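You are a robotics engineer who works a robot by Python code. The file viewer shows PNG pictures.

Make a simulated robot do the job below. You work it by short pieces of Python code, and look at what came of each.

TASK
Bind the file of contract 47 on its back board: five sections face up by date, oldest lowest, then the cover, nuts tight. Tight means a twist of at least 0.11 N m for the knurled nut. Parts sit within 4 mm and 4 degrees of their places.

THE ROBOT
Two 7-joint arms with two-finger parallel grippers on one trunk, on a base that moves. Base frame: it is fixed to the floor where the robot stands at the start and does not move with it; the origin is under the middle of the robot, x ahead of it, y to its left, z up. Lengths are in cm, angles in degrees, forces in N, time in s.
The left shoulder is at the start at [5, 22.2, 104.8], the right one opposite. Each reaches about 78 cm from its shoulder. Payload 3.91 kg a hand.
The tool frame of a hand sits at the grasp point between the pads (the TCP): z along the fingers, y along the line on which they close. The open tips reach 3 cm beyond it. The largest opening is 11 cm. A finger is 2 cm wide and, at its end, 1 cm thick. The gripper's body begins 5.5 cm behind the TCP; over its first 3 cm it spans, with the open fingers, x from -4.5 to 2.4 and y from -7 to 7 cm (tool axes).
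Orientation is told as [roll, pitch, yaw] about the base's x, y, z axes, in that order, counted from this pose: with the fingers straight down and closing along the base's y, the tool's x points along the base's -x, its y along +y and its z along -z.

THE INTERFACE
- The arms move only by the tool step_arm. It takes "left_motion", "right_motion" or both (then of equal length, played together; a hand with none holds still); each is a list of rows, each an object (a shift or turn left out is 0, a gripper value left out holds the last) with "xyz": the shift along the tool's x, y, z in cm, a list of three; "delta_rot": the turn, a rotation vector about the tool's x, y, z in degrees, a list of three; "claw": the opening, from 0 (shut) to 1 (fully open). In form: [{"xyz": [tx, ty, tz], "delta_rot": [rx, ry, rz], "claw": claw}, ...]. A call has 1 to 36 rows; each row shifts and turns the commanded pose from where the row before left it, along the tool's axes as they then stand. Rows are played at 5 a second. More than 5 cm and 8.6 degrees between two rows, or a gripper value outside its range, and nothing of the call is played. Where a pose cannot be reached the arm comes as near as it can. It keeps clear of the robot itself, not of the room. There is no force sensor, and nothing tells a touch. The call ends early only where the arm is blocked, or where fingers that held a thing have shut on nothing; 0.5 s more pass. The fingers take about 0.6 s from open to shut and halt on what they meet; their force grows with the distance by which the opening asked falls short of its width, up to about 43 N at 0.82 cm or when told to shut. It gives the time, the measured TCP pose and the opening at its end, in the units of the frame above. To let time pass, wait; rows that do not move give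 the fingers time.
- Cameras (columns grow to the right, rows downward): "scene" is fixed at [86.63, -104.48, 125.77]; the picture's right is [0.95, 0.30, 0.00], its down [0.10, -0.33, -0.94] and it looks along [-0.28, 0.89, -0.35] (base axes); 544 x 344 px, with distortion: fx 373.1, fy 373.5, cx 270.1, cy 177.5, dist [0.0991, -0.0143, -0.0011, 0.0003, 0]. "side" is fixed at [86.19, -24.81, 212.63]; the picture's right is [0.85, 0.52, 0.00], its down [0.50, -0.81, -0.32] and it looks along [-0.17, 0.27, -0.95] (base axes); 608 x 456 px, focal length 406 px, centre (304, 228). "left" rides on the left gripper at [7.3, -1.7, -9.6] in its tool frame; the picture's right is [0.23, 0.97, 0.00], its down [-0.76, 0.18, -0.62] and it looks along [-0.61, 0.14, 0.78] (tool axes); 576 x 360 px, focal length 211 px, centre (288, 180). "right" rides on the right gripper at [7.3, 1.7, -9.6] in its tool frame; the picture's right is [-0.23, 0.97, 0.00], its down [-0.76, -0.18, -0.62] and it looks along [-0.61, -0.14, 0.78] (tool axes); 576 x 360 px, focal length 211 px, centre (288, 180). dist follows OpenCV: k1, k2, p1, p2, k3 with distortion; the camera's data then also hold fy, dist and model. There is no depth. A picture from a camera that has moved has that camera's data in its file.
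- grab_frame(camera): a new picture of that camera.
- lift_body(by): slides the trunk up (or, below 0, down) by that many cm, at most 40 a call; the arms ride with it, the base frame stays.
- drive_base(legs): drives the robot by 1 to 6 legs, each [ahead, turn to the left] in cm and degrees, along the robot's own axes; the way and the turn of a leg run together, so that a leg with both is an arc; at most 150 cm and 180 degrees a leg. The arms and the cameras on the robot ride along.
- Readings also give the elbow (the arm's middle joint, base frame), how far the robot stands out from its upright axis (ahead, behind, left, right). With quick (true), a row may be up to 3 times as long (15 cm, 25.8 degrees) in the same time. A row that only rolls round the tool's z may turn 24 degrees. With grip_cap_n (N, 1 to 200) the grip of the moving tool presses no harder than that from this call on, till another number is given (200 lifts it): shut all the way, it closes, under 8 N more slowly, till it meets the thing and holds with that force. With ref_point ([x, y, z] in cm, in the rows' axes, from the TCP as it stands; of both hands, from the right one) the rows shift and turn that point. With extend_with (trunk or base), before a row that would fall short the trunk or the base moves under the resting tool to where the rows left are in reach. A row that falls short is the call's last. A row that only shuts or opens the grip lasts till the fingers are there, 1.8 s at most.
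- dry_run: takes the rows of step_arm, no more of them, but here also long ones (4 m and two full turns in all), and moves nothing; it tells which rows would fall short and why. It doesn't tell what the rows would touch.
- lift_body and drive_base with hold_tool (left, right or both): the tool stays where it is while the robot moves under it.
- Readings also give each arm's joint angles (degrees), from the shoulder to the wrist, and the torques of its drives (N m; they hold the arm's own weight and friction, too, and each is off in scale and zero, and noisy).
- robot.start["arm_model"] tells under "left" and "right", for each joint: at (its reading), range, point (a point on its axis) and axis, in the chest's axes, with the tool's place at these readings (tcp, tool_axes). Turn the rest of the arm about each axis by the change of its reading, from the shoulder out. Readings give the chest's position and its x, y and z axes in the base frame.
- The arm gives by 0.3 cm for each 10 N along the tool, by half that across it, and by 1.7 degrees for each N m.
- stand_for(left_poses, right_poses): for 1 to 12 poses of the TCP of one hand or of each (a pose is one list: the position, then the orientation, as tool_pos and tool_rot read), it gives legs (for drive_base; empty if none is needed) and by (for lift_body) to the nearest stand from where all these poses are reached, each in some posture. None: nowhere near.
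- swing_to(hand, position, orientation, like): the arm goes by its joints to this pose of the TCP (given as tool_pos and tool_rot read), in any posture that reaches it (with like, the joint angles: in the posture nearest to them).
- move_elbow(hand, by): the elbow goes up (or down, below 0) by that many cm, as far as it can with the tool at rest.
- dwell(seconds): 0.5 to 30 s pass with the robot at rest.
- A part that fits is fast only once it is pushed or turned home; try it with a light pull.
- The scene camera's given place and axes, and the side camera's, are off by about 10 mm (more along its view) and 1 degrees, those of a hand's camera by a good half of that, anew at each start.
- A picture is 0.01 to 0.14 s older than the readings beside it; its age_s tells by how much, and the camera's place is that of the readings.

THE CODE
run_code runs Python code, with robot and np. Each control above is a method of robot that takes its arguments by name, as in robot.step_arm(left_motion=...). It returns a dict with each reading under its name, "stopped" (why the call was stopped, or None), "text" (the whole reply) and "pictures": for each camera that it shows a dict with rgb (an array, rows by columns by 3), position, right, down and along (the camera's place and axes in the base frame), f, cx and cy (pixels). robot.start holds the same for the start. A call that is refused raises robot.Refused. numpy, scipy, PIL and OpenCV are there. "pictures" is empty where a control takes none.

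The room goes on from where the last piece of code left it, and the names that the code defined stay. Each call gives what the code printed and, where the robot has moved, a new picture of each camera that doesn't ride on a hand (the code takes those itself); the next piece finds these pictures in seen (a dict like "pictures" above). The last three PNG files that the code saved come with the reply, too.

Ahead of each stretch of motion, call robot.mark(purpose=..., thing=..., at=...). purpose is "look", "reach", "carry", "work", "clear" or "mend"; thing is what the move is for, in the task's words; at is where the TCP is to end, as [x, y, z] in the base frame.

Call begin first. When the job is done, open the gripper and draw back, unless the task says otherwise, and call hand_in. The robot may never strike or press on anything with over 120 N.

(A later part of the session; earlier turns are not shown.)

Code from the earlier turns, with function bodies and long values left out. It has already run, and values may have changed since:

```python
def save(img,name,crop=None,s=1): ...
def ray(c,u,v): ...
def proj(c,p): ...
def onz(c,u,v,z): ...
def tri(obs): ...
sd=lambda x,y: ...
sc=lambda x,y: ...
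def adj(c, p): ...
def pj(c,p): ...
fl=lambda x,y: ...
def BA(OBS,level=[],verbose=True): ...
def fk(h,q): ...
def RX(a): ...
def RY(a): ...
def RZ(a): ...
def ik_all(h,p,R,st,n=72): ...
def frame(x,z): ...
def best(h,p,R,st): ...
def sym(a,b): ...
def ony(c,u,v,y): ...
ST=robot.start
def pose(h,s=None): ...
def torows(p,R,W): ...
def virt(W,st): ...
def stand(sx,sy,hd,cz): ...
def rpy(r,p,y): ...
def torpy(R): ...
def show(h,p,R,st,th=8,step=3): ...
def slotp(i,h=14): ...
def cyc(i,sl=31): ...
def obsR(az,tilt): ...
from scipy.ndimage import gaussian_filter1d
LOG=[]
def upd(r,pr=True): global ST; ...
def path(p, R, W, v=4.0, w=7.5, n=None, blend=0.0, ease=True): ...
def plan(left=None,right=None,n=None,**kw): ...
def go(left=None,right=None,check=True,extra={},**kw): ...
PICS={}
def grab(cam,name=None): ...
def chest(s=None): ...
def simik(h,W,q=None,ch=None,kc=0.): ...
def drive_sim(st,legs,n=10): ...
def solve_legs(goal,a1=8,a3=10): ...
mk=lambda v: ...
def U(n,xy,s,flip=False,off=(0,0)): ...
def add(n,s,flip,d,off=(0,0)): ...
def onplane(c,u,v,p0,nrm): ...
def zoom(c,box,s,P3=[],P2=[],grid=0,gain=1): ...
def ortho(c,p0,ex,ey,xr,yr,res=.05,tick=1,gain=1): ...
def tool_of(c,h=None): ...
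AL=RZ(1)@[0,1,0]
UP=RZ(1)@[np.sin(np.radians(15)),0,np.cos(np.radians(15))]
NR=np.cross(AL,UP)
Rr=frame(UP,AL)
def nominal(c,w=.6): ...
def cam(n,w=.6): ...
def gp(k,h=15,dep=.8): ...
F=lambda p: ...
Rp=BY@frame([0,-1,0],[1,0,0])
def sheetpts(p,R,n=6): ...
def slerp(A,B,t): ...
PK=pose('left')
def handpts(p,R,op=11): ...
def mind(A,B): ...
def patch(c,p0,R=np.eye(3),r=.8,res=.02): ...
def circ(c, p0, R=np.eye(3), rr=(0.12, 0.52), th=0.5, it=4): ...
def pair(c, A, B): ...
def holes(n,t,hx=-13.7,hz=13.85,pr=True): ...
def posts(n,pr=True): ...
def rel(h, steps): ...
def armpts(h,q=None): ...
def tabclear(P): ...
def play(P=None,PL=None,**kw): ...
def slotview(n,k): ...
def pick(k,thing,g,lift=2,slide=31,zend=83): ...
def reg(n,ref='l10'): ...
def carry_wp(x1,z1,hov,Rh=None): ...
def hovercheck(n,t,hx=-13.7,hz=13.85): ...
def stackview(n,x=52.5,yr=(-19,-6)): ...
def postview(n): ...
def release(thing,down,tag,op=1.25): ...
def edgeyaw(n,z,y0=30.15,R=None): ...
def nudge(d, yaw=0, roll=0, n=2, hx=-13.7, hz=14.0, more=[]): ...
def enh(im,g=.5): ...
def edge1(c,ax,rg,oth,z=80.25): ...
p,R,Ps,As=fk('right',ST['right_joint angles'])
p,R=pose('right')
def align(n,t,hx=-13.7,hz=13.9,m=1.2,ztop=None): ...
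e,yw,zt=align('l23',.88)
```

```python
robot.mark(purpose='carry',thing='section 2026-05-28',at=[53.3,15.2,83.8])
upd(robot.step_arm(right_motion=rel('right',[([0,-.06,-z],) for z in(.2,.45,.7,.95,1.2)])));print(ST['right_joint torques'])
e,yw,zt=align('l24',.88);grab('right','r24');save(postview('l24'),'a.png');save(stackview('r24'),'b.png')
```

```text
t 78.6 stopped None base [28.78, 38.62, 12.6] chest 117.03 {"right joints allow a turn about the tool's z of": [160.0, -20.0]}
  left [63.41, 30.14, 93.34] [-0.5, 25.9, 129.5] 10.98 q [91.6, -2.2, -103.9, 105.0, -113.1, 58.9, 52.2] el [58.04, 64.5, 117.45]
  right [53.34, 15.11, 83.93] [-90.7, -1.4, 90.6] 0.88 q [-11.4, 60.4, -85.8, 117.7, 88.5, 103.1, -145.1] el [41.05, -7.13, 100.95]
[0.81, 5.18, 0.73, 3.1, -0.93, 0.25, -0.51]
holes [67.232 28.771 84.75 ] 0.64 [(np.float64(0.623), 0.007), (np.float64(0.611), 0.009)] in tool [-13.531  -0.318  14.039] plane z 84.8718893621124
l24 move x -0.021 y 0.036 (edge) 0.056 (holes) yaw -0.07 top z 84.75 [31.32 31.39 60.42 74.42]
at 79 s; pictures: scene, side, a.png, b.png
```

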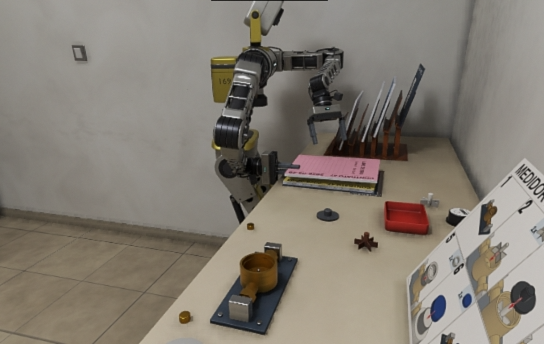

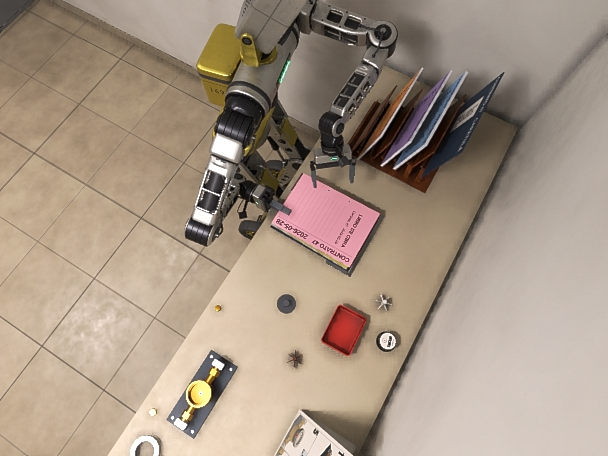

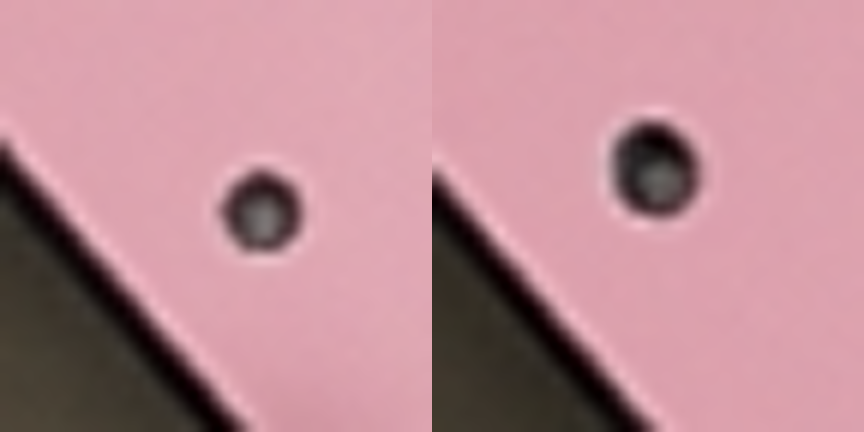

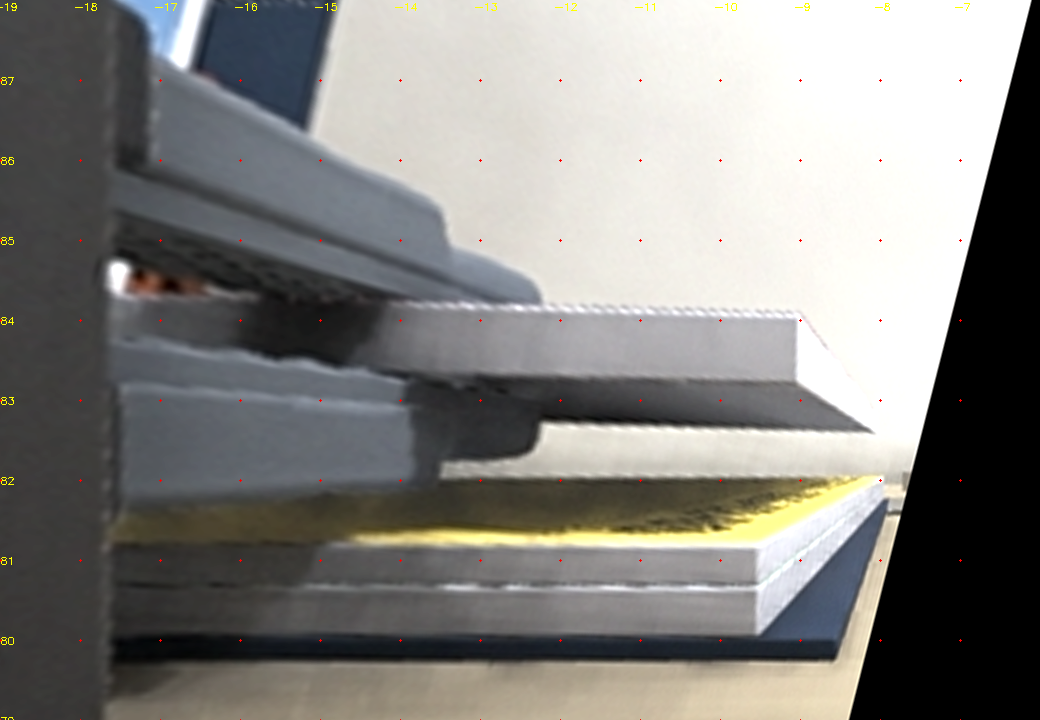

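```python
upd(robot.step_arm(right_motion=rel('right',[([-.03,.08,.1],),([-.05,.15,.15],),([-.03,.08,0],),([-.02,.05,-.15],)])));print(ST['right_joint torques'])
e,yw,zt=align('l25',.88);save(postview('l25'),'a.png')
```

```text
t 79.8 stopped None base [28.78, 38.63, 12.6] chest 117.03 {"right joints allow a turn about the tool's z of": [160.0, -20.0]}
  left [63.43, 30.17, 93.34] [-0.5, 25.9, 129.5] 10.98 q [91.6, -2.2, -103.9, 105.0, -113.1, 58.9, 52.2] el [58.04, 64.5, 117.45]
  right [53.32, 15.3, 83.85] [-90.9, -1.6, 90.6] 0.88 q [-11.4, 59.9, -85.7, 117.2, 88.4, 103.1, -144.9] el [40.84, -7.29, 100.73]
[-0.32, 5.34, -0.26, 2.91, -0.42, 0.35, -0.75]
holes [67.241 28.873 84.789] 0.5 [(np.float64(0.627), 0.008), (np.float64(0.61), 0.006)] in tool [-13.448  -0.343  14.069] plane z 84.88616606780941
l25 move x -0.024 y -0.067 (edge) -0.043 (holes) yaw -0.02 top z 84.79 [31.33 31.39 60.42 74.43]
at 80 s; pictures: scene, side, a.png
```

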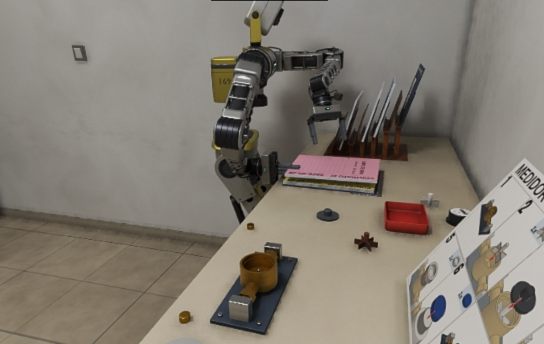

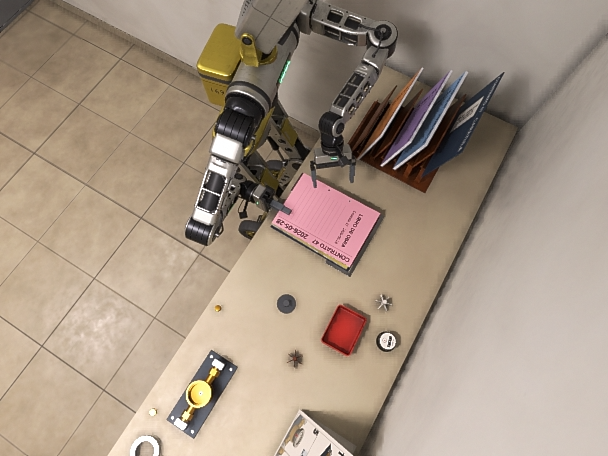

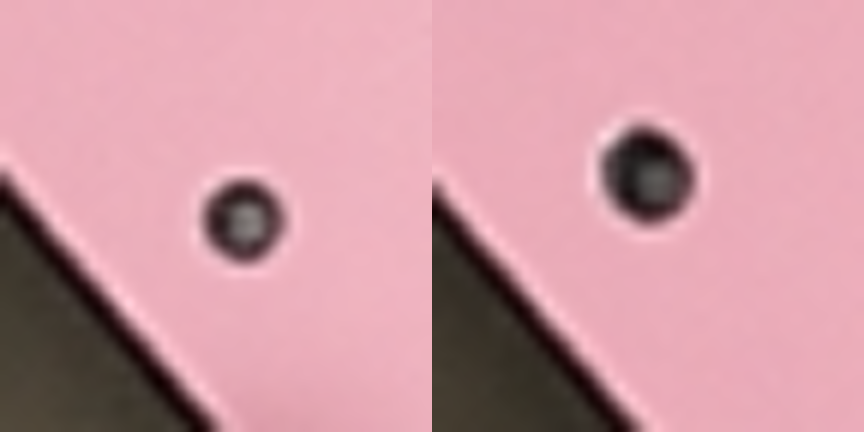

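```python
upd(robot.step_arm(right_motion=rel('right',[([-.07,-.03,0],),([-.15,-.04,0],)])));print(ST['right_joint torques'])
e,yw,zt=align('l26',.88);save(postview('l26'),'a.png')
```

```text
t 80.6 stopped None base [28.78, 38.62, 12.6] chest 117.03 {"right joints allow a turn about the tool's z of": [160.0, -20.0]}
  left [63.44, 30.17, 93.33] [-0.5, 25.9, 129.5] 10.98 q [91.6, -2.2, -103.9, 105.0, -113.1, 58.9, 52.2] el [58.04, 64.5, 117.45]
  right [53.2, 15.33, 83.68] [-90.9, -1.5, 90.3] 0.88 q [-11.5, 59.8, -85.6, 117.2, 88.4, 103.3, -145.1] el [40.86, -7.17, 100.86]
[-1.93, 5.68, -0.69, 2.2, -0.28, 0.49, -0.68]
holes [67.247 28.853 84.818] 0.39 [(np.float64(0.629), 0.012), (np.float64(0.622), 0.011)] in tool [-13.474  -0.563  14.128] plane z 84.69434825464086
l26 move x -0.014 y -0.044 (edge) -0.021 (holes) yaw 0.20 top z 84.82 [31.33 31.39 60.44 74.44]
at 81 s; pictures: scene, side, a.png
```

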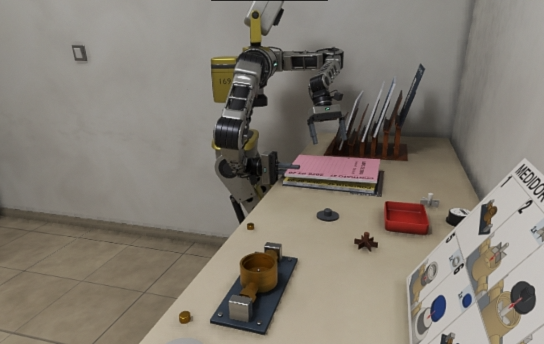

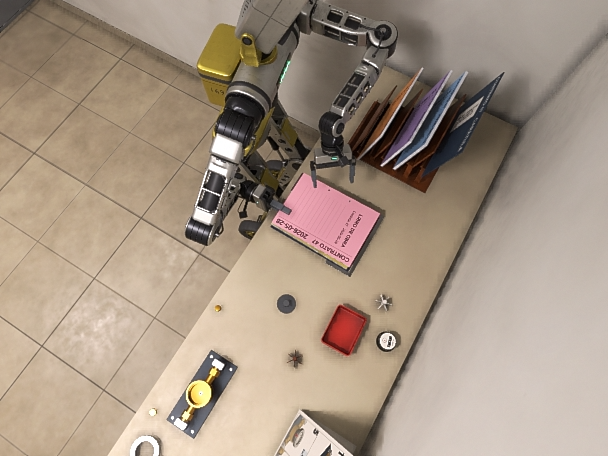

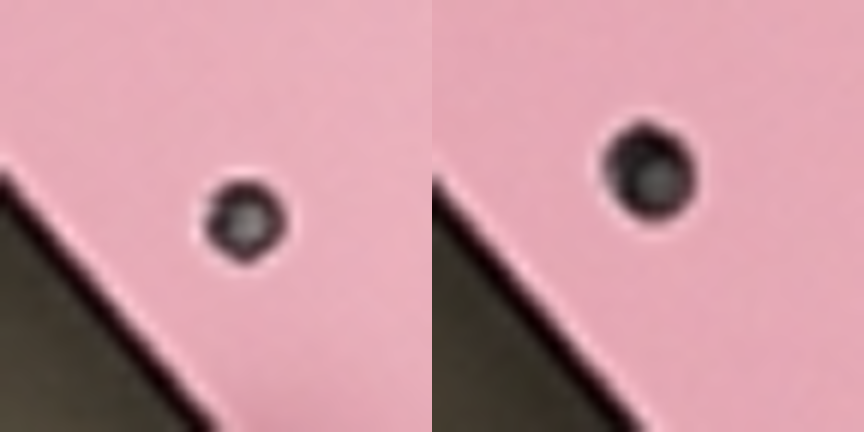

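```python
release('section 2026-05-28',0,'27',op=1.55)
```

```text
t 83.1 stopped None base [28.78, 38.62, 12.6] chest 116.99 {"right joints allow a turn about the tool's z of": [130.0, -20.0]}
  left [63.43, 30.16, 93.34] [-0.5, 25.9, 129.5] 10.98 q [91.6, -2.2, -103.8, 105.0, -113.1, 58.9, 52.2] el [58.04, 64.5, 117.45]
  right [48.14, 15.14, 83.49] [-90.0, -0.1, 90.5] 1.58 q [-26.5, 56.4, -77.3, 114.7, 79.7, 103.1, -146.2] el [35.96, -7.41, 100.75]
[-1.79, 4.11, -0.72, 3.25, -0.75, 0.48, -0.03]
at 83 s; pictures: scene, side, a.png, b.png
```

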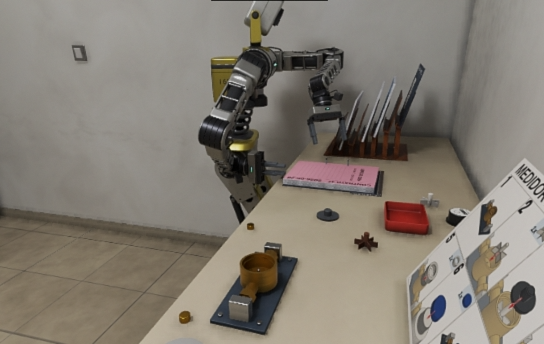

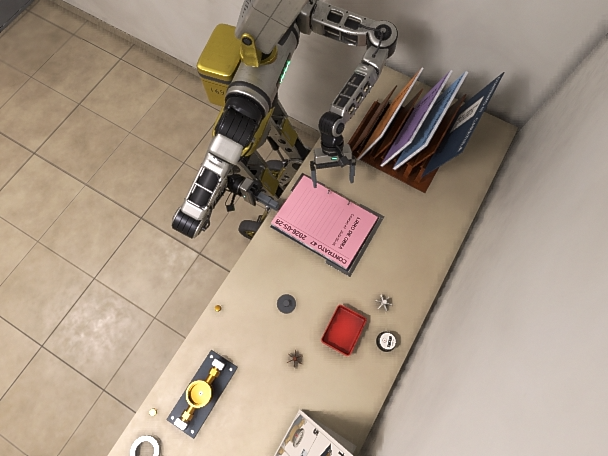

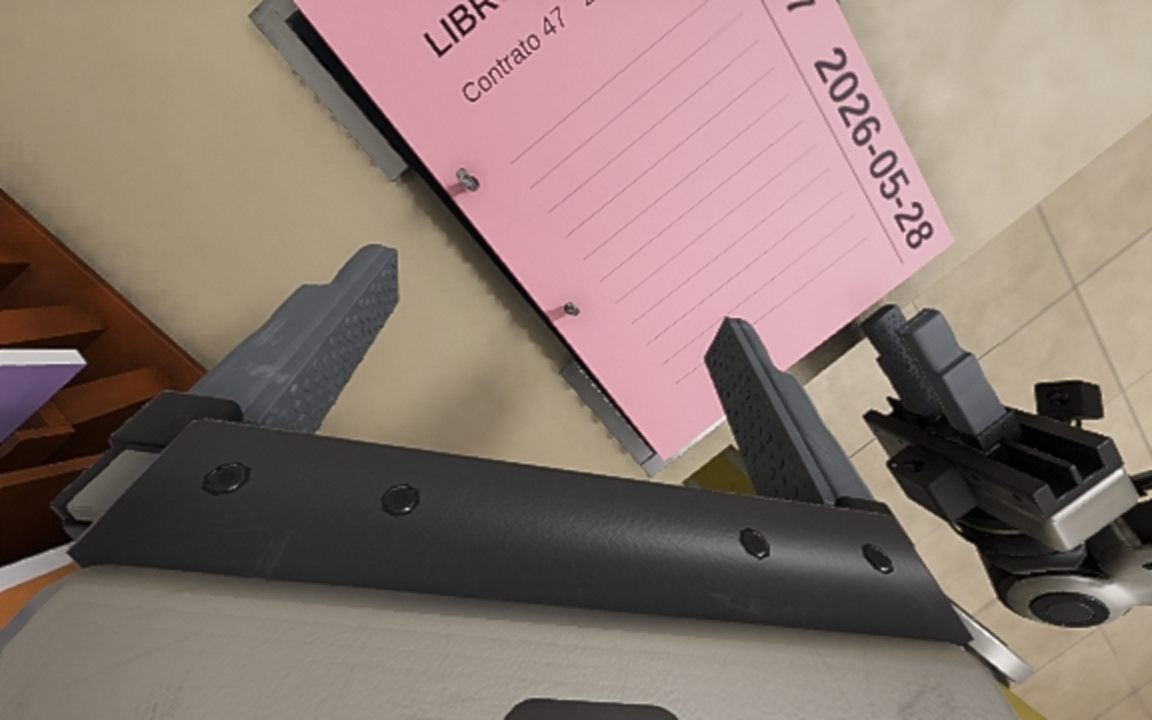

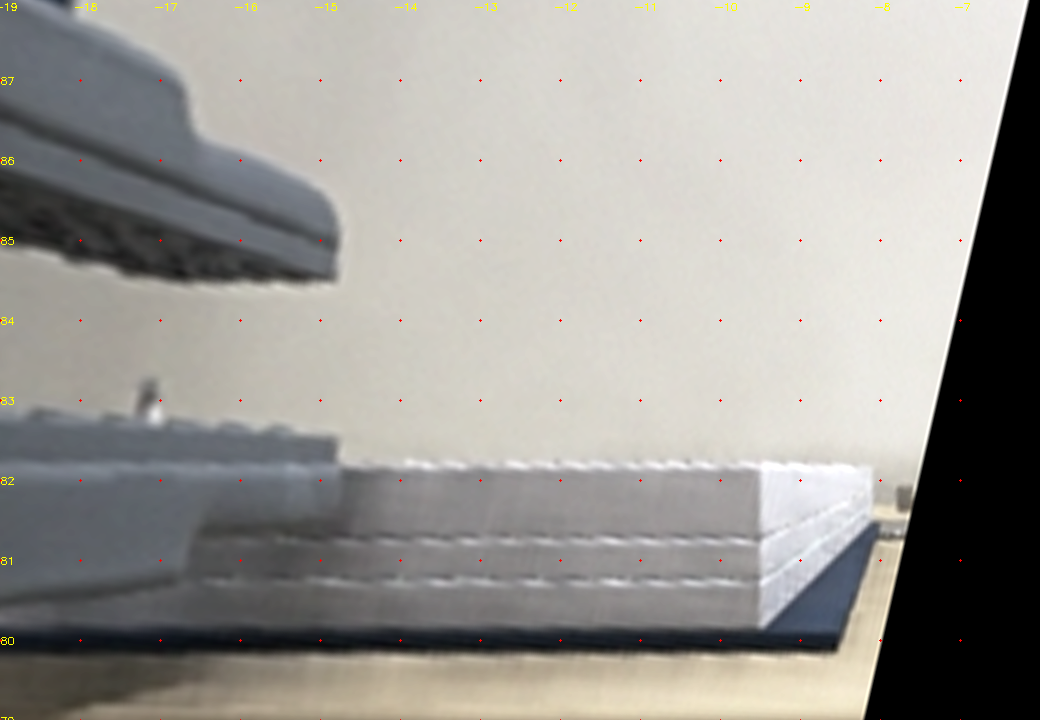

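```python
PO=pose('left');LH=handpts(*PO)
g=gp('blue');print(g)
Wa=[(np.array([50.5,12,91.]),Rp,2.3),(np.array([69,13,99.]),slerp(Rp,Rr,.55),2.3),(g-16*AL,Rr,2.3),(g-7*AL,Rr,2.3)]
PA=path(*pose('right'),Wa,blend=1.2)
md=min(mind(LH,handpts(w[0],w[1],2.2)) for w in PA+[(g,Rr)]);print(len(PA),md,tabclear(PA),[w[0].round(1) for w in PA[:3]]);assert md>4
robot.mark(purpose='reach',thing='section 2026-08-11',at=F(g))
play(PA)
a=grab('right','r28');save(a['rgb'],'a.png',None,2);save(slotview('r28','blue'),'b.png')
```

```text
[ 82.692  46.12  103.766]
22 6.60145035196498 3.96 [array([48.5, 14.7, 84.6]), array([49.3, 13.9, 86.6]), array([50.7, 12.9, 89.3])]
t 88.0 stopped None base [28.78, 38.62, 12.6] chest 116.97 {"right joints allow a turn about the tool's z of": [290.0, -110.0]}
  left [63.39, 30.22, 93.26] [-0.5, 25.9, 129.5] 10.98 q [91.6, -2.2, -103.9, 105.0, -113.1, 58.9, 52.2] el [58.04, 64.5, 117.45]
  right [82.83, 39.27, 103.56] [-89.2, 74.8, -178.3] 2.28 q [53.1, 45.4, -58.4, 82.1, -25.3, 48.5, -74.9] el [60.7, 2.25, 104.75]
edge expected in tool [ 0.213 -0.085  6.05 ] rot err [ 0.124  0.184 -0.199]
at 88 s; pictures: scene, side, a.png, b.png
```

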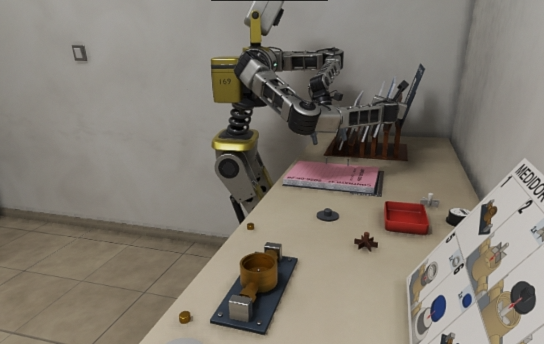

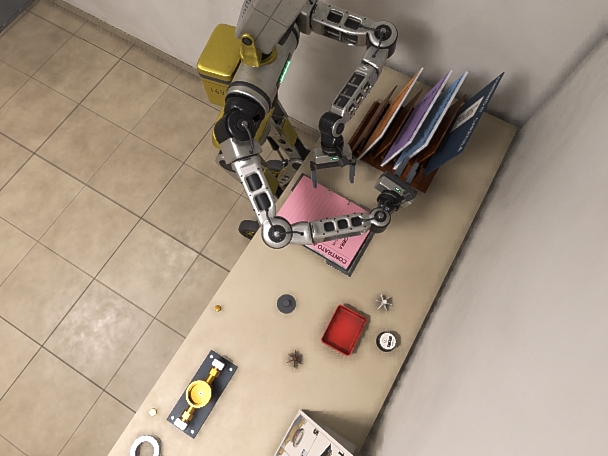

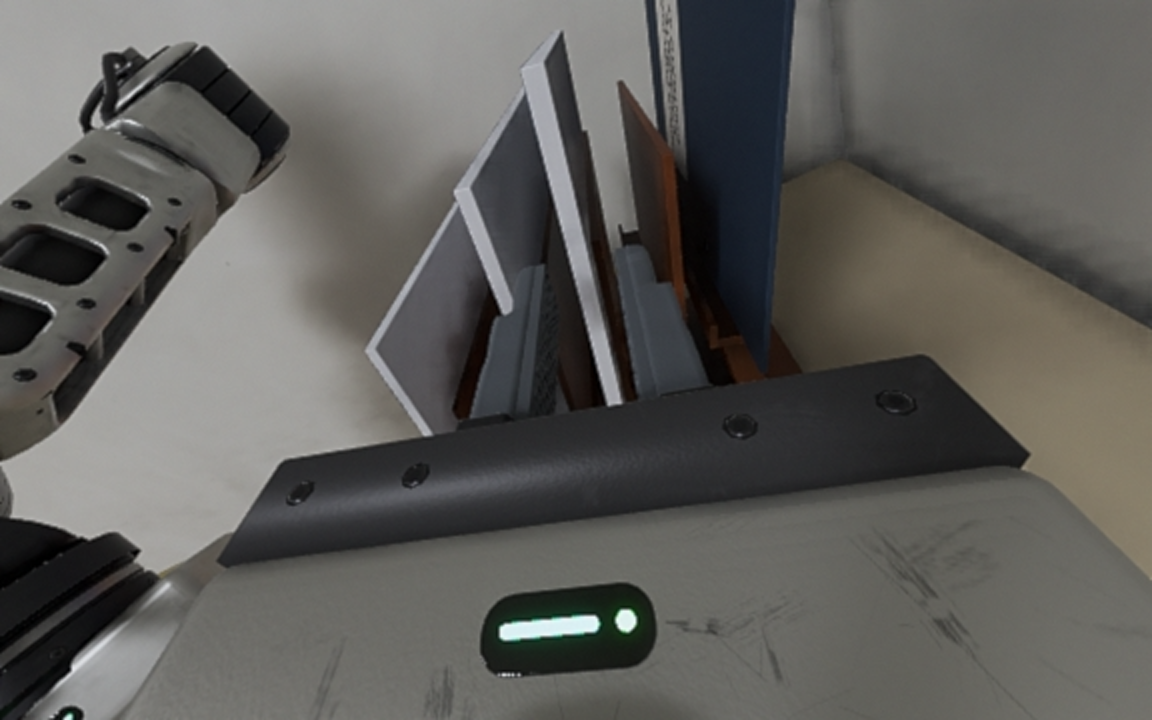

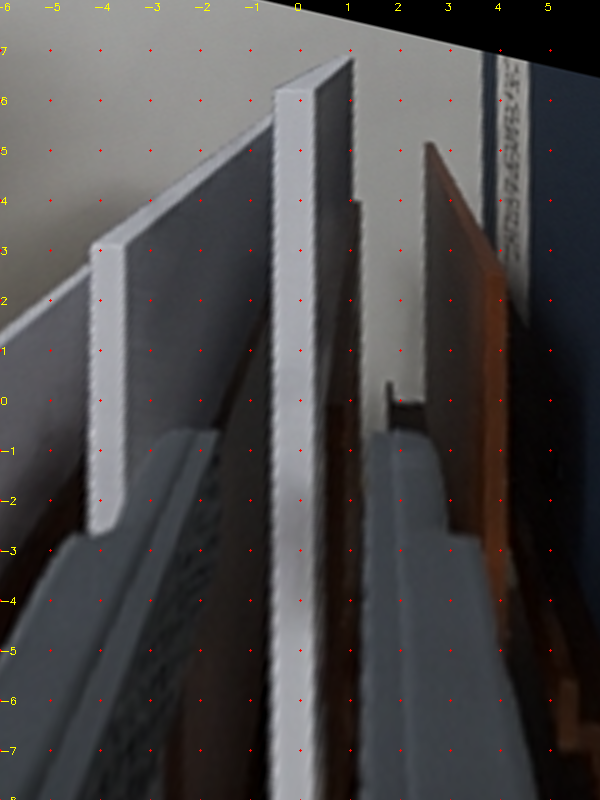

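```python
g=gp('blue')+.15*UP-.1*NR
pick('blue','section 2026-08-11',g,zend=84.6)
import shutil;shutil.copy('a.png','b.png')
hov=np.array([53.6,15.1,86.35]);Rh=RZ(-.55)@RX(-2.5)@Rp
W2=[(np.array([79,8,102.]),slerp(Rr,Rp,.2)),(np.array([62,4.5,94.5]),slerp(Rr,Rp,.8)),(np.array([52.8,6.5,89.1]),Rh),(hov+[-.4,-3,.7],Rh),(hov,Rh)]
PB=path(*pose('right'),W2,blend=1.0,w=7);md=min(mind(LH,sheetpts(*w[:2],20)) for w in PB);print(len(PB),md,tabclear(PB),np.max([sheetpts(*w[:2]).max(0) for w in PB],0))
assert tabclear(PB)>.6 and md>2.2
play(PB)
e,ey=hovercheck('l29',.8);e,yw,zt=align('l29',.8)
```

```text
t 89.8 stopped None base [28.78, 38.62, 12.6] chest 116.97 {"right joints allow a turn about the tool's z of": [300.0, -120.0]}
  left [63.39, 30.22, 93.25] [-0.5, 25.9, 129.5] 10.98 q [91.6, -2.2, -103.9, 105.0, -113.1, 58.9, 52.2] el [58.04, 64.5, 117.45]
  right [82.66, 45.99, 104.05] [-89.8, 75.3, -179.0] 0.75 q [56.1, 37.0, -61.3, 80.7, -29.3, 41.5, -72.4] el [62.82, 6.26, 103.84]
opening 0.75
t 93.5 stopped None base [28.78, 38.62, 12.6] chest 117.05 {"right joints allow a turn about the tool's z of": [260.0, -100.0]}
  left [63.41, 30.22, 93.24] [-0.5, 25.9, 129.5] 10.98 q [91.5, -2.2, -104.0, 104.9, -113.3, 58.8, 52.2] el [58.04, 64.5, 117.45]
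  right [83.31, 15.07, 106.11] [-89.1, 75.0, -178.0] 0.74 q [47.5, 65.7, -47.7, 65.9, -15.5, 83.8, -79.4] el [55.0, -5.69, 108.83]
21 2.9549710637276103 0.7 [ 93.367  44.121 112.914]
t 98.4 stopped None base [28.78, 38.62, 12.6] chest 117.02 {"right joints allow a turn about the tool's z of": [320.0, -20.0]}
  left [63.41, 30.21, 93.24] [-0.5, 25.9, 129.5] 10.98 q [91.5, -2.2, -104.0, 104.9, -113.2, 58.8, 52.2] el [58.04, 64.5, 117.45]
  right [53.78, 15.09, 86.25] [-89.6, 1.9, 90.3] 0.74 q [-12.4, 63.7, -84.8, 124.0, 88.9, 102.4, -151.2] el [41.23, -8.06, 102.39]
holes [67.587 28.738 85.813] 0.63 [(np.float64(0.585), 0.009), (np.float64(0.561), 0.022)] in tool [-13.582  -0.11   13.878] plane z 86.10307236622481
reg [-0.007  0.008 -0.048 -0.104]
error (to move) [-0.375  0.203 -1.521] yaw -0.030239666959809064 [0.72, 6.32, 1.21, 4.48, -1.93, 1.17, 0.06]
holes [67.586 28.738 85.816] 0.63 [(np.float64(0.587), 0.009), (np.float64(0.56), 0.022)] in tool [-13.582  -0.113  13.877] plane z 86.10306492060978
l29 move x -0.373 y 0.121 (edge) 0.144 (holes) yaw 0.01 top z 85.82 [31.38 31.44 60.46 74.39]
at 98 s; pictures: scene, side, b.png, a.png
```

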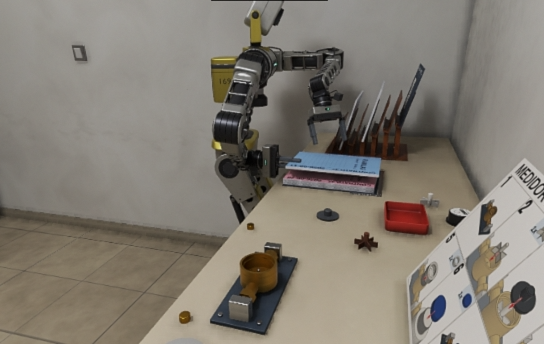

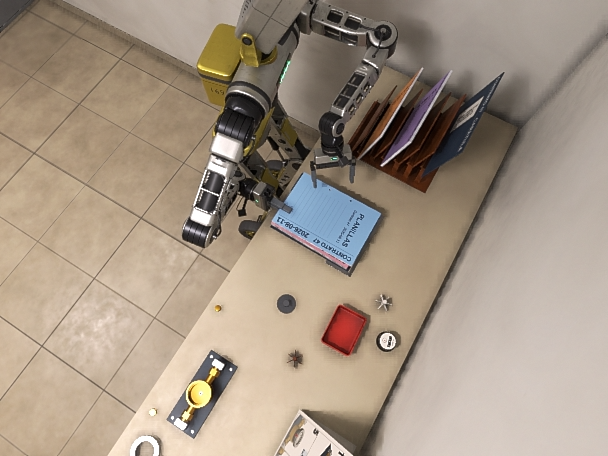

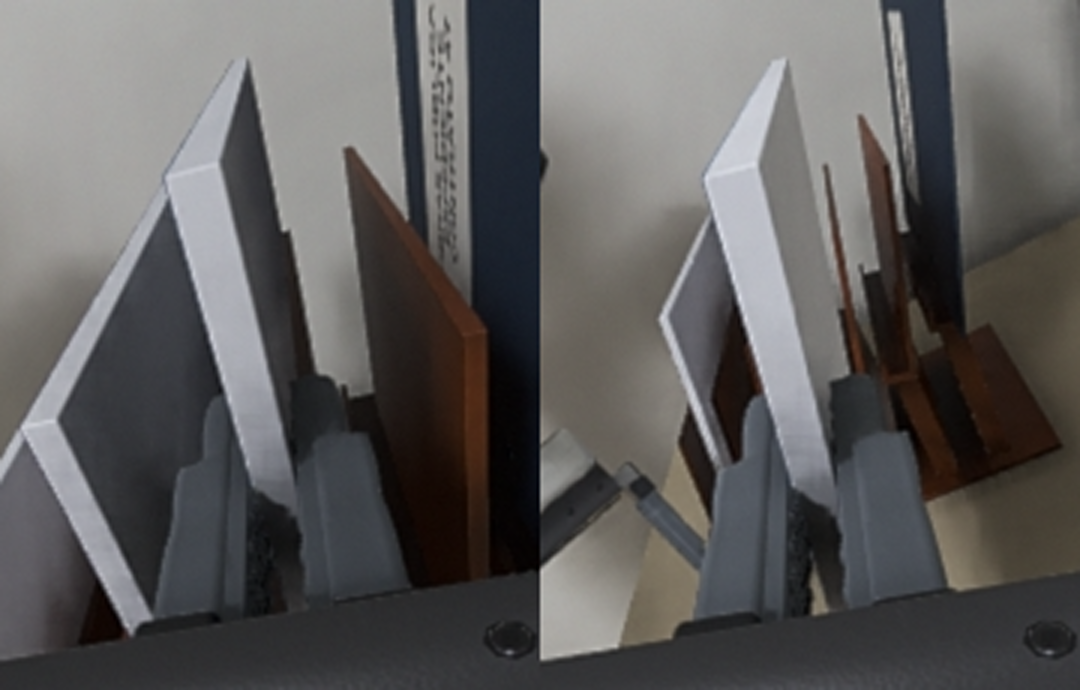

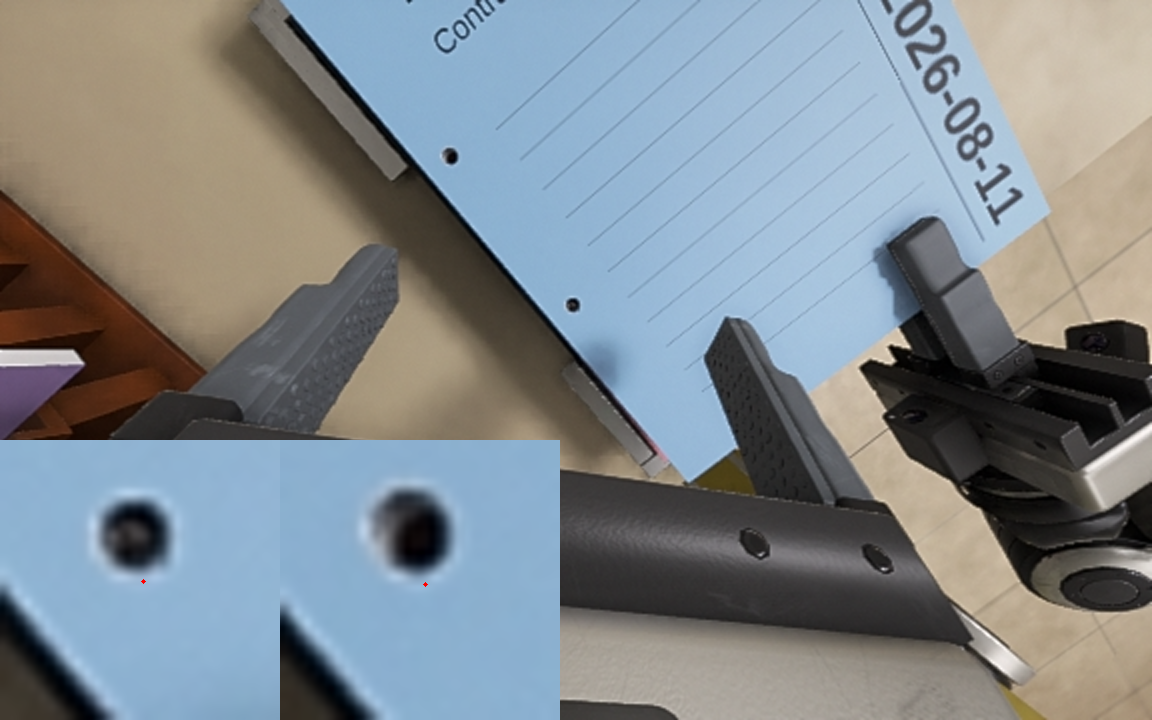

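```python
nudge(e+[-.02,.02,0],n=2,more=[[0,0,-.1],[0,0,-.25],[0,0,-.45],[0,0,-.7]]);print(ST['right_joint torques'])
e,yw,zt=align('l30',.75);save(enh(postview('l30')),'a.png');grab('right','r30');save(stackview('r30'),'b.png')
```

```text
t 99.9 stopped None base [28.78, 38.62, 12.6] chest 117.03 {"right joints allow a turn about the tool's z of": [160.0, -20.0]}
  left [63.41, 30.22, 93.24] [-0.5, 25.9, 129.5] 10.98 q [91.5, -2.2, -104.0, 104.9, -113.2, 58.8, 52.2] el [58.04, 64.5, 117.45]
  right [53.4, 15.17, 85.58] [-89.5, 1.9, 90.3] 0.74 q [-12.8, 62.5, -84.8, 122.3, 88.5, 102.6, -150.8] el [40.82, -7.73, 101.67]
[1.05, 5.4, 1.21, 4.48, -1.8, 1.07, 0.11]
holes [67.206 28.894 85.063] 0.62 [(np.float64(0.567), 0.012), (np.float64(0.581), 0.009)] in tool [-13.661  -0.057  13.878] plane z 85.3813616439732
l30 move x 0.002 y -0.038 (edge) -0.009 (holes) yaw 0.03 top z 85.06 [31.38 31.45 60.45 74.39]
at 100 s; pictures: scene, side, a.png, b.png
```

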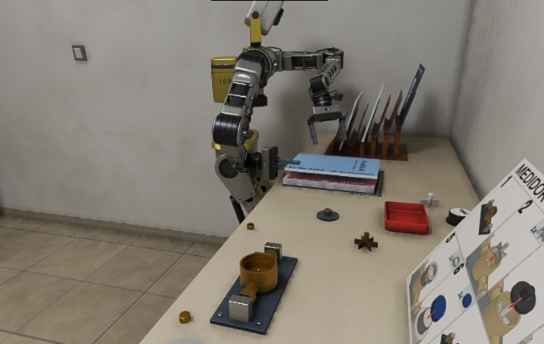

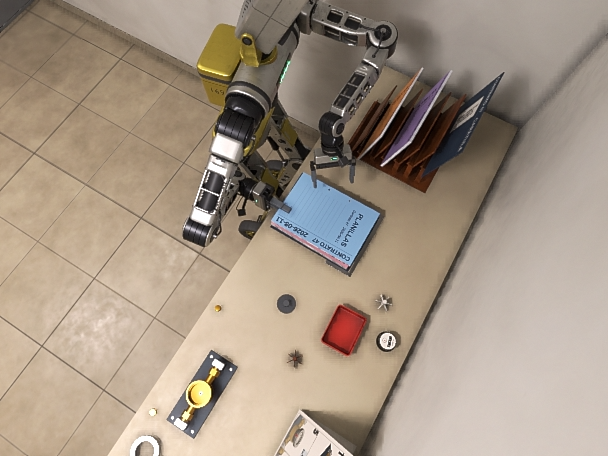

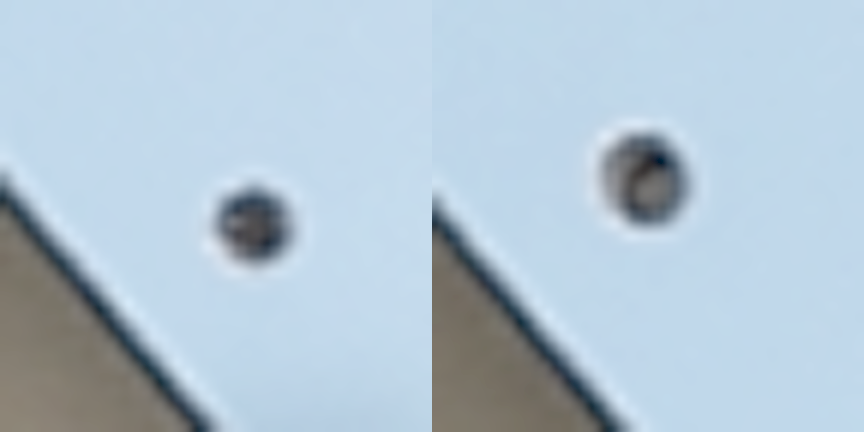

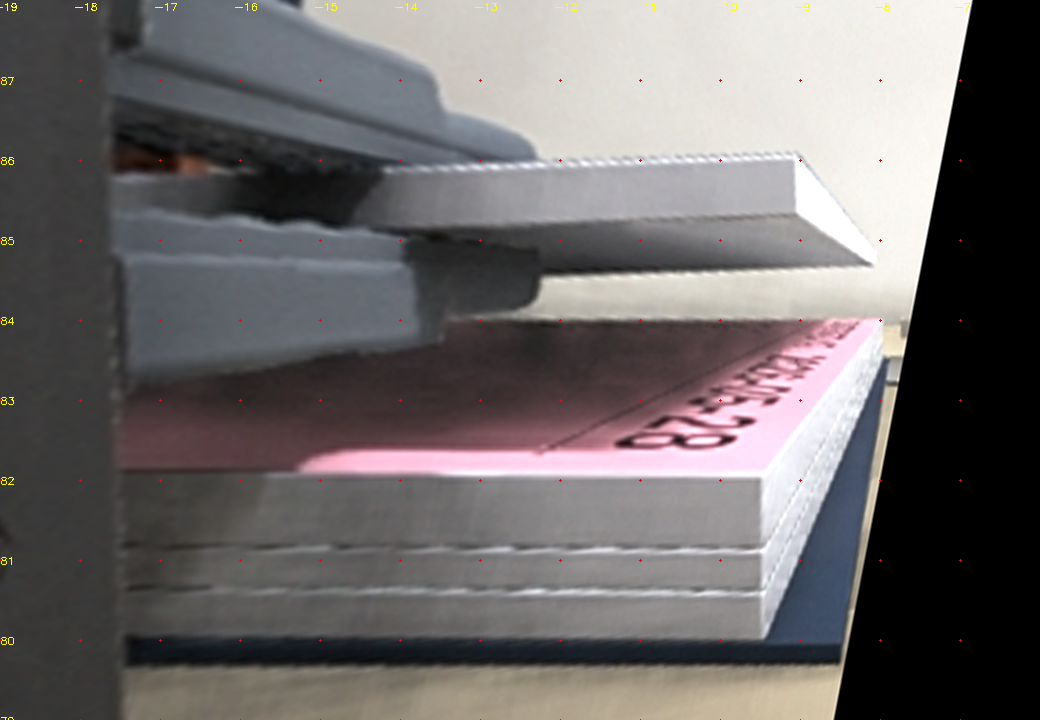

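```python
release('section 2026-08-11',.95,'31',op=1.4)
```

```text
[53.33, 15.2, 84.77] [0.14, 5.06, 0.66, 3.51, -1.31, 0.63, -0.28]
t 102.7 stopped None base [28.78, 38.62, 12.6] chest 116.99 {"right joints allow a turn about the tool's z of": [130.0, -20.0]}
  left [63.39, 30.22, 93.24] [-0.3, 25.9, 129.5] 10.98 q [92.4, -2.4, -104.6, 104.9, -112.7, 58.0, 52.6] el [58.51, 64.33, 118.03]
  right [48.4, 15.04, 84.38] [-90.0, 2.2, 90.2] 1.38 q [-26.6, 57.3, -77.5, 116.9, 79.6, 103.3, -149.7] el [36.59, -7.48, 101.25]
[-1.75, 4.54, -0.85, 3.53, -0.72, 0.46, -0.06]
at 103 s; pictures: scene, side, a.png, b.png
```

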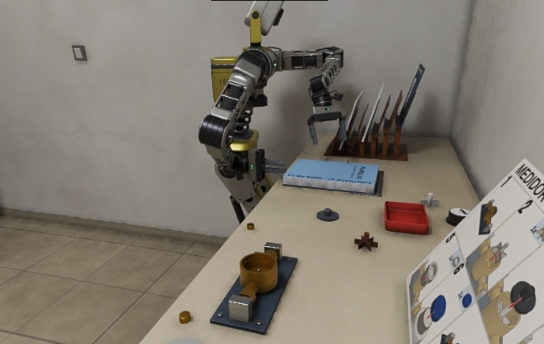

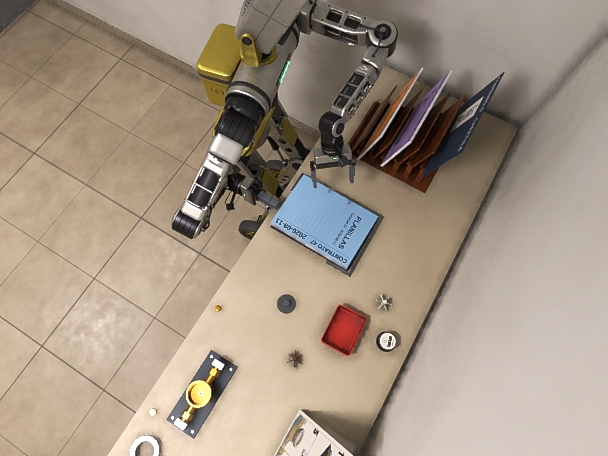

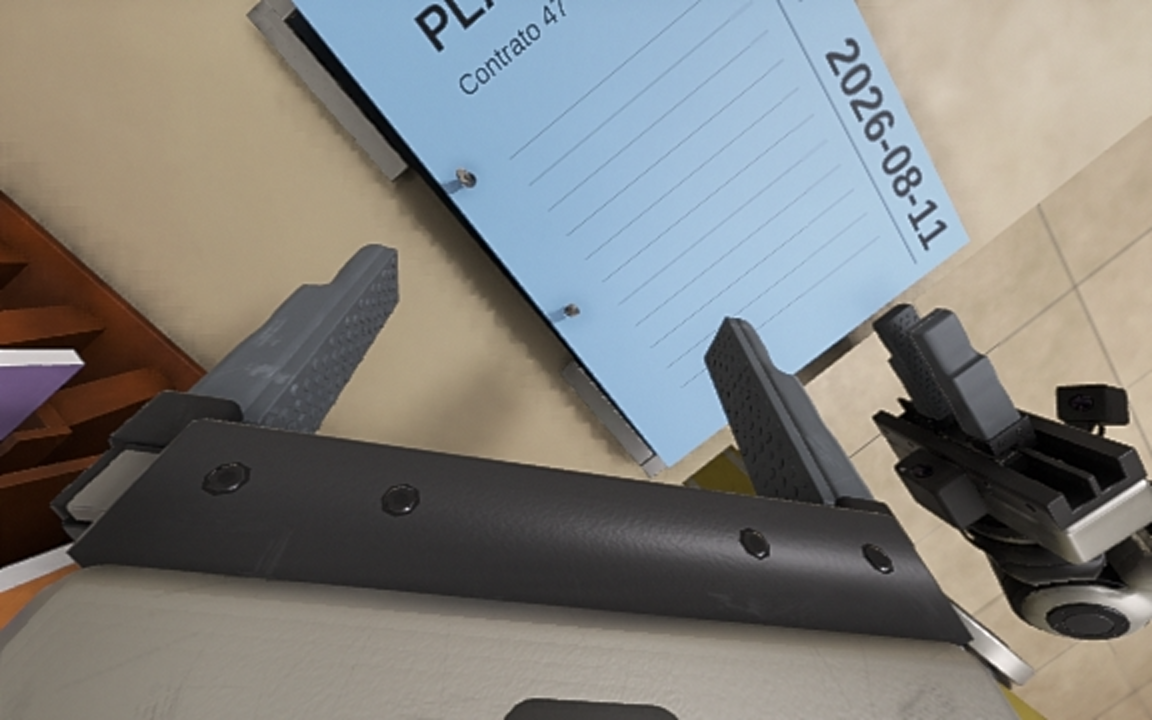

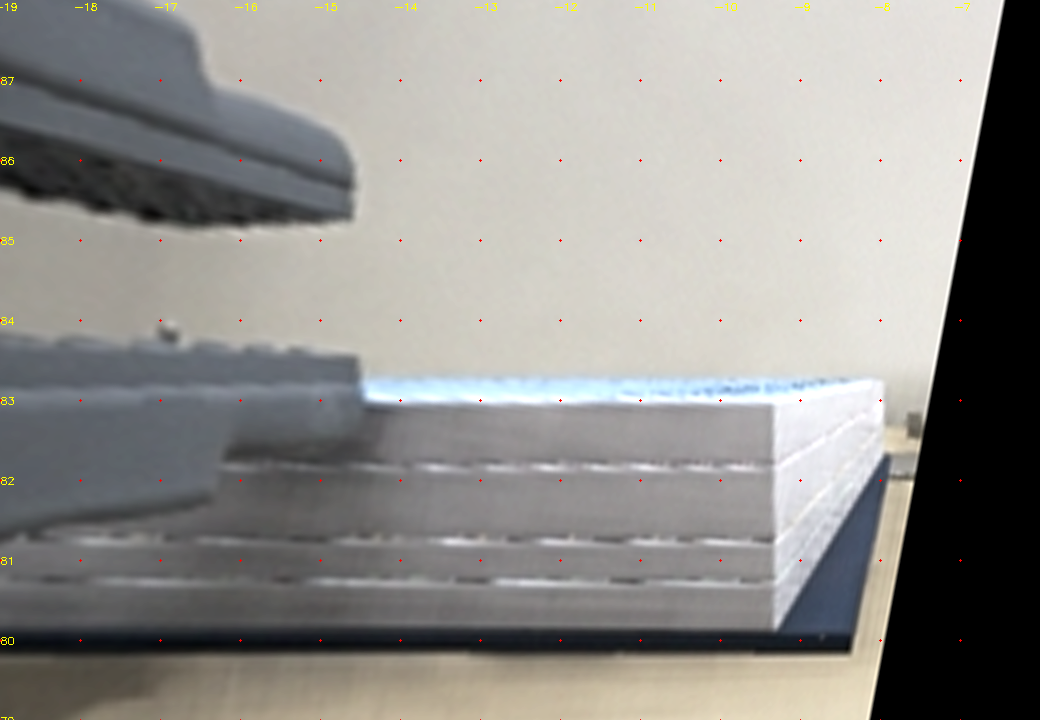

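```python
PO=pose('left');PK2=(np.array([55.5,33,109.]),PK[1])
g=gp('orange',dep=-.5);print(g)
Wa=[(np.array([50.5,12,92.]),Rp,2.2),(np.array([62,17,98]),slerp(Rp,Rr,.6),2.2),(g-14*AL,Rr,2.2),(g-6*AL,Rr,2.2)]
PA=path(*pose('right'),Wa,blend=1.3);n=len(PA)
PL=path(*PO,[PK2],n=10);PL+=[PL[-1]]*(n-10)
md=min(mind(handpts(*l_[:2]),handpts(w[0],w[1],2.4)) for l_,w in zip(PL,PA));print(n,tabclear(PA),md,[mind(handpts(*PK2),handpts(g+3.5*UP-s*AL,Rr,1)).round(1) for s in(0,3,5,10,15)]);assert md>4
robot.mark(purpose='reach',thing='section 2026-10-06',at=F(g))
play(PA,PL)
a=grab('right','r32');save(a['rgb'],'a.png',None,2);save(slotview('r32','orange'),'b.png')
```

```text
[69.563 44.591 97.869]
22 4.63 5.452706412229409 [np.float64(3.1), np.float64(3.0), np.float64(2.9), np.float64(6.4), np.float64(8.8)]
t 108.0 stopped None base [28.78, 38.62, 12.6] chest 117.17 {"left joints allow a turn about the tool's z of": [220.0, -130.0], "right joints allow a turn about the tool's z of": [320.0, -120.0]}
  left [55.64, 32.95, 109.07] [0.3, 29.8, 126.1] 10.98 q [107.9, 7.0, -83.8, 124.5, -94.9, 68.7, 56.5] el [55.78, 68.92, 126.23]
  right [69.45, 38.79, 97.84] [-91.2, 75.0, 179.8] 2.17 q [32.2, 57.4, -57.7, 109.8, -19.2, 33.1, -91.0] el [53.6, -3.83, 102.88]
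edge expected in tool [0.05  0.203 6.298] rot err [-0.041 -0.311  0.003]
at 108 s; pictures: scene, side, a.png, b.png
```

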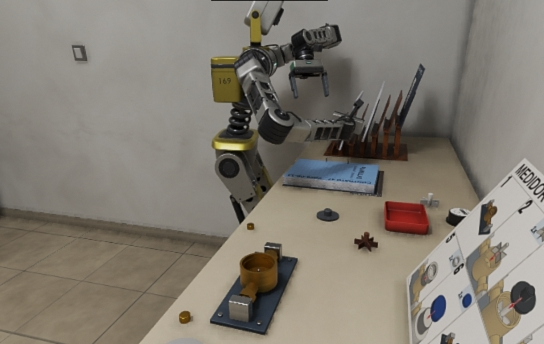

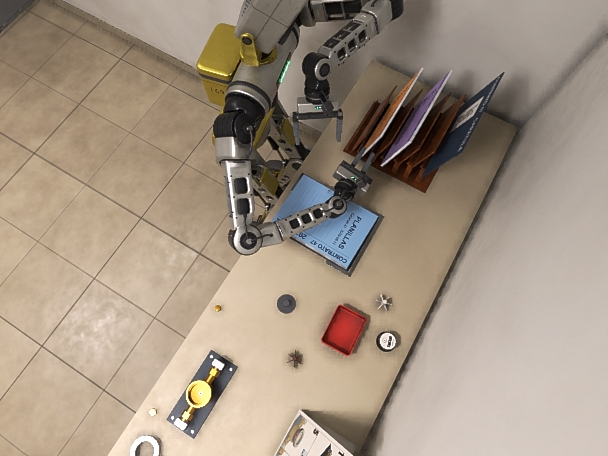

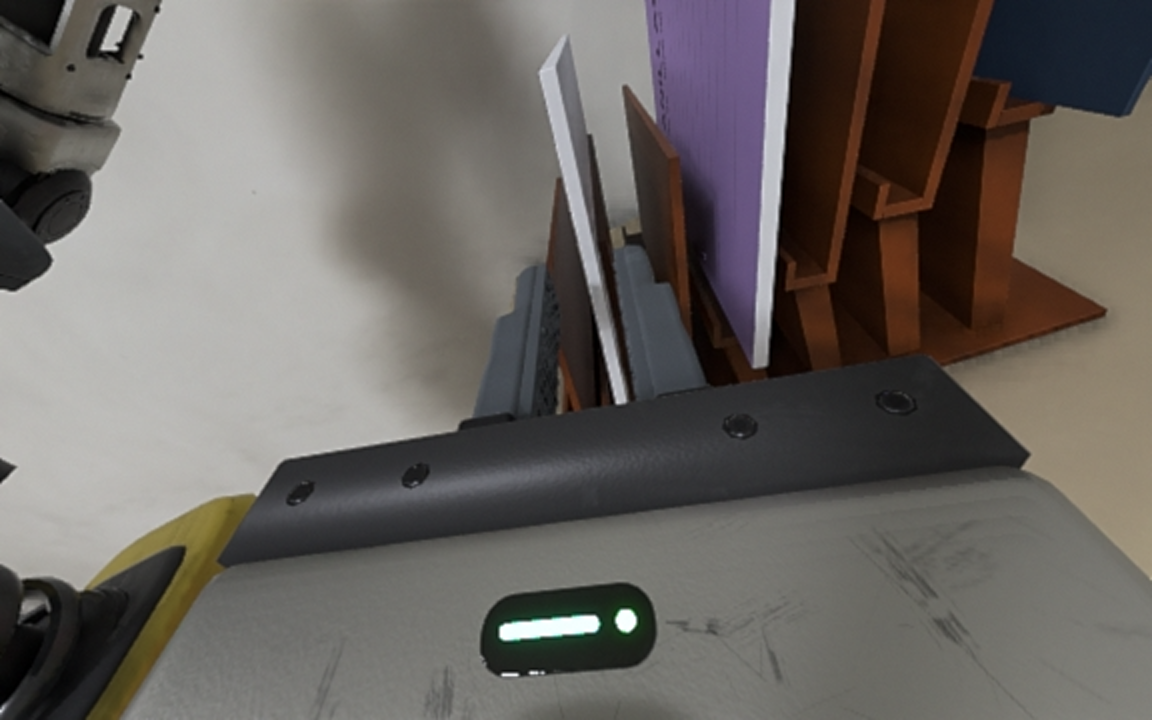

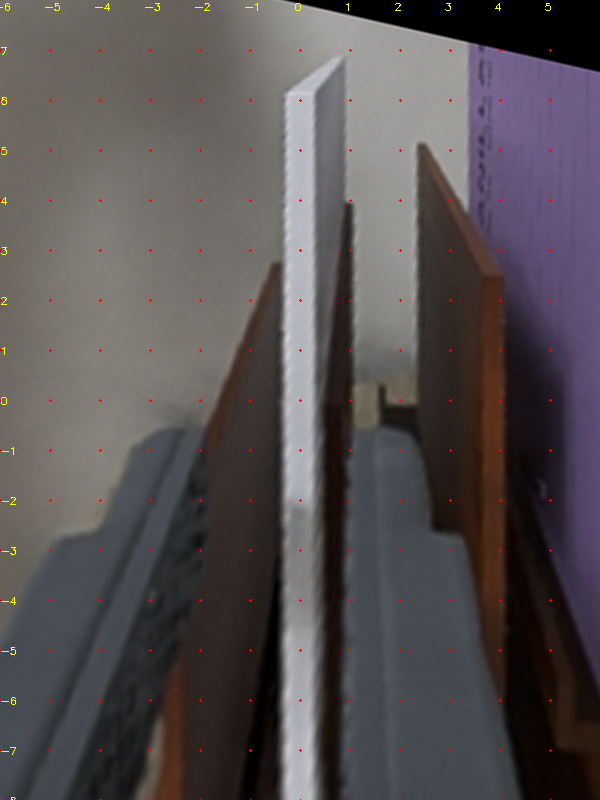

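```python
g=gp('orange',dep=-.45)+.1*UP
pick('orange','section 2026-10-06',g,lift=3.6,zend=84.8)
print(ST['right_joint torques'])
```

```text
t 109.9 stopped None base [28.77, 38.62, 12.6] chest 117.12 {"right joints allow a turn about the tool's z of": [330.0, -120.0]}
  left [55.6, 32.94, 109.08] [0.3, 29.8, 126.1] 10.98 q [108.0, 7.0, -83.7, 124.4, -94.8, 68.7, 56.4] el [55.85, 68.92, 126.72]
  right [69.65, 44.63, 97.86] [-89.6, 75.1, -178.5] 0.56 q [40.5, 49.1, -65.9, 107.9, -22.6, 25.3, -87.4] el [57.21, 0.19, 101.72]
opening 0.56
t 113.0 stopped None base [28.78, 38.62, 12.6] chest 117.12 {"right joints allow a turn about the tool's z of": [270.0, -60.0]}
  left [55.66, 32.95, 109.06] [0.3, 29.8, 126.1] 10.98 q [108.0, 7.0, -83.7, 124.4, -94.8, 68.7, 56.4] el [55.85, 68.92, 126.72]
  right [70.83, 13.42, 101.59] [-86.7, 75.0, -175.7] 0.56 q [18.2, 90.4, -48.2, 94.0, 5.5, 75.8, -105.9] el [46.66, -10.65, 116.05]
[6.18, 9.31, 6.09, 0.31, 1.67, 1.07, 0.0]
at 113 s; pictures: scene, side, a.png
```

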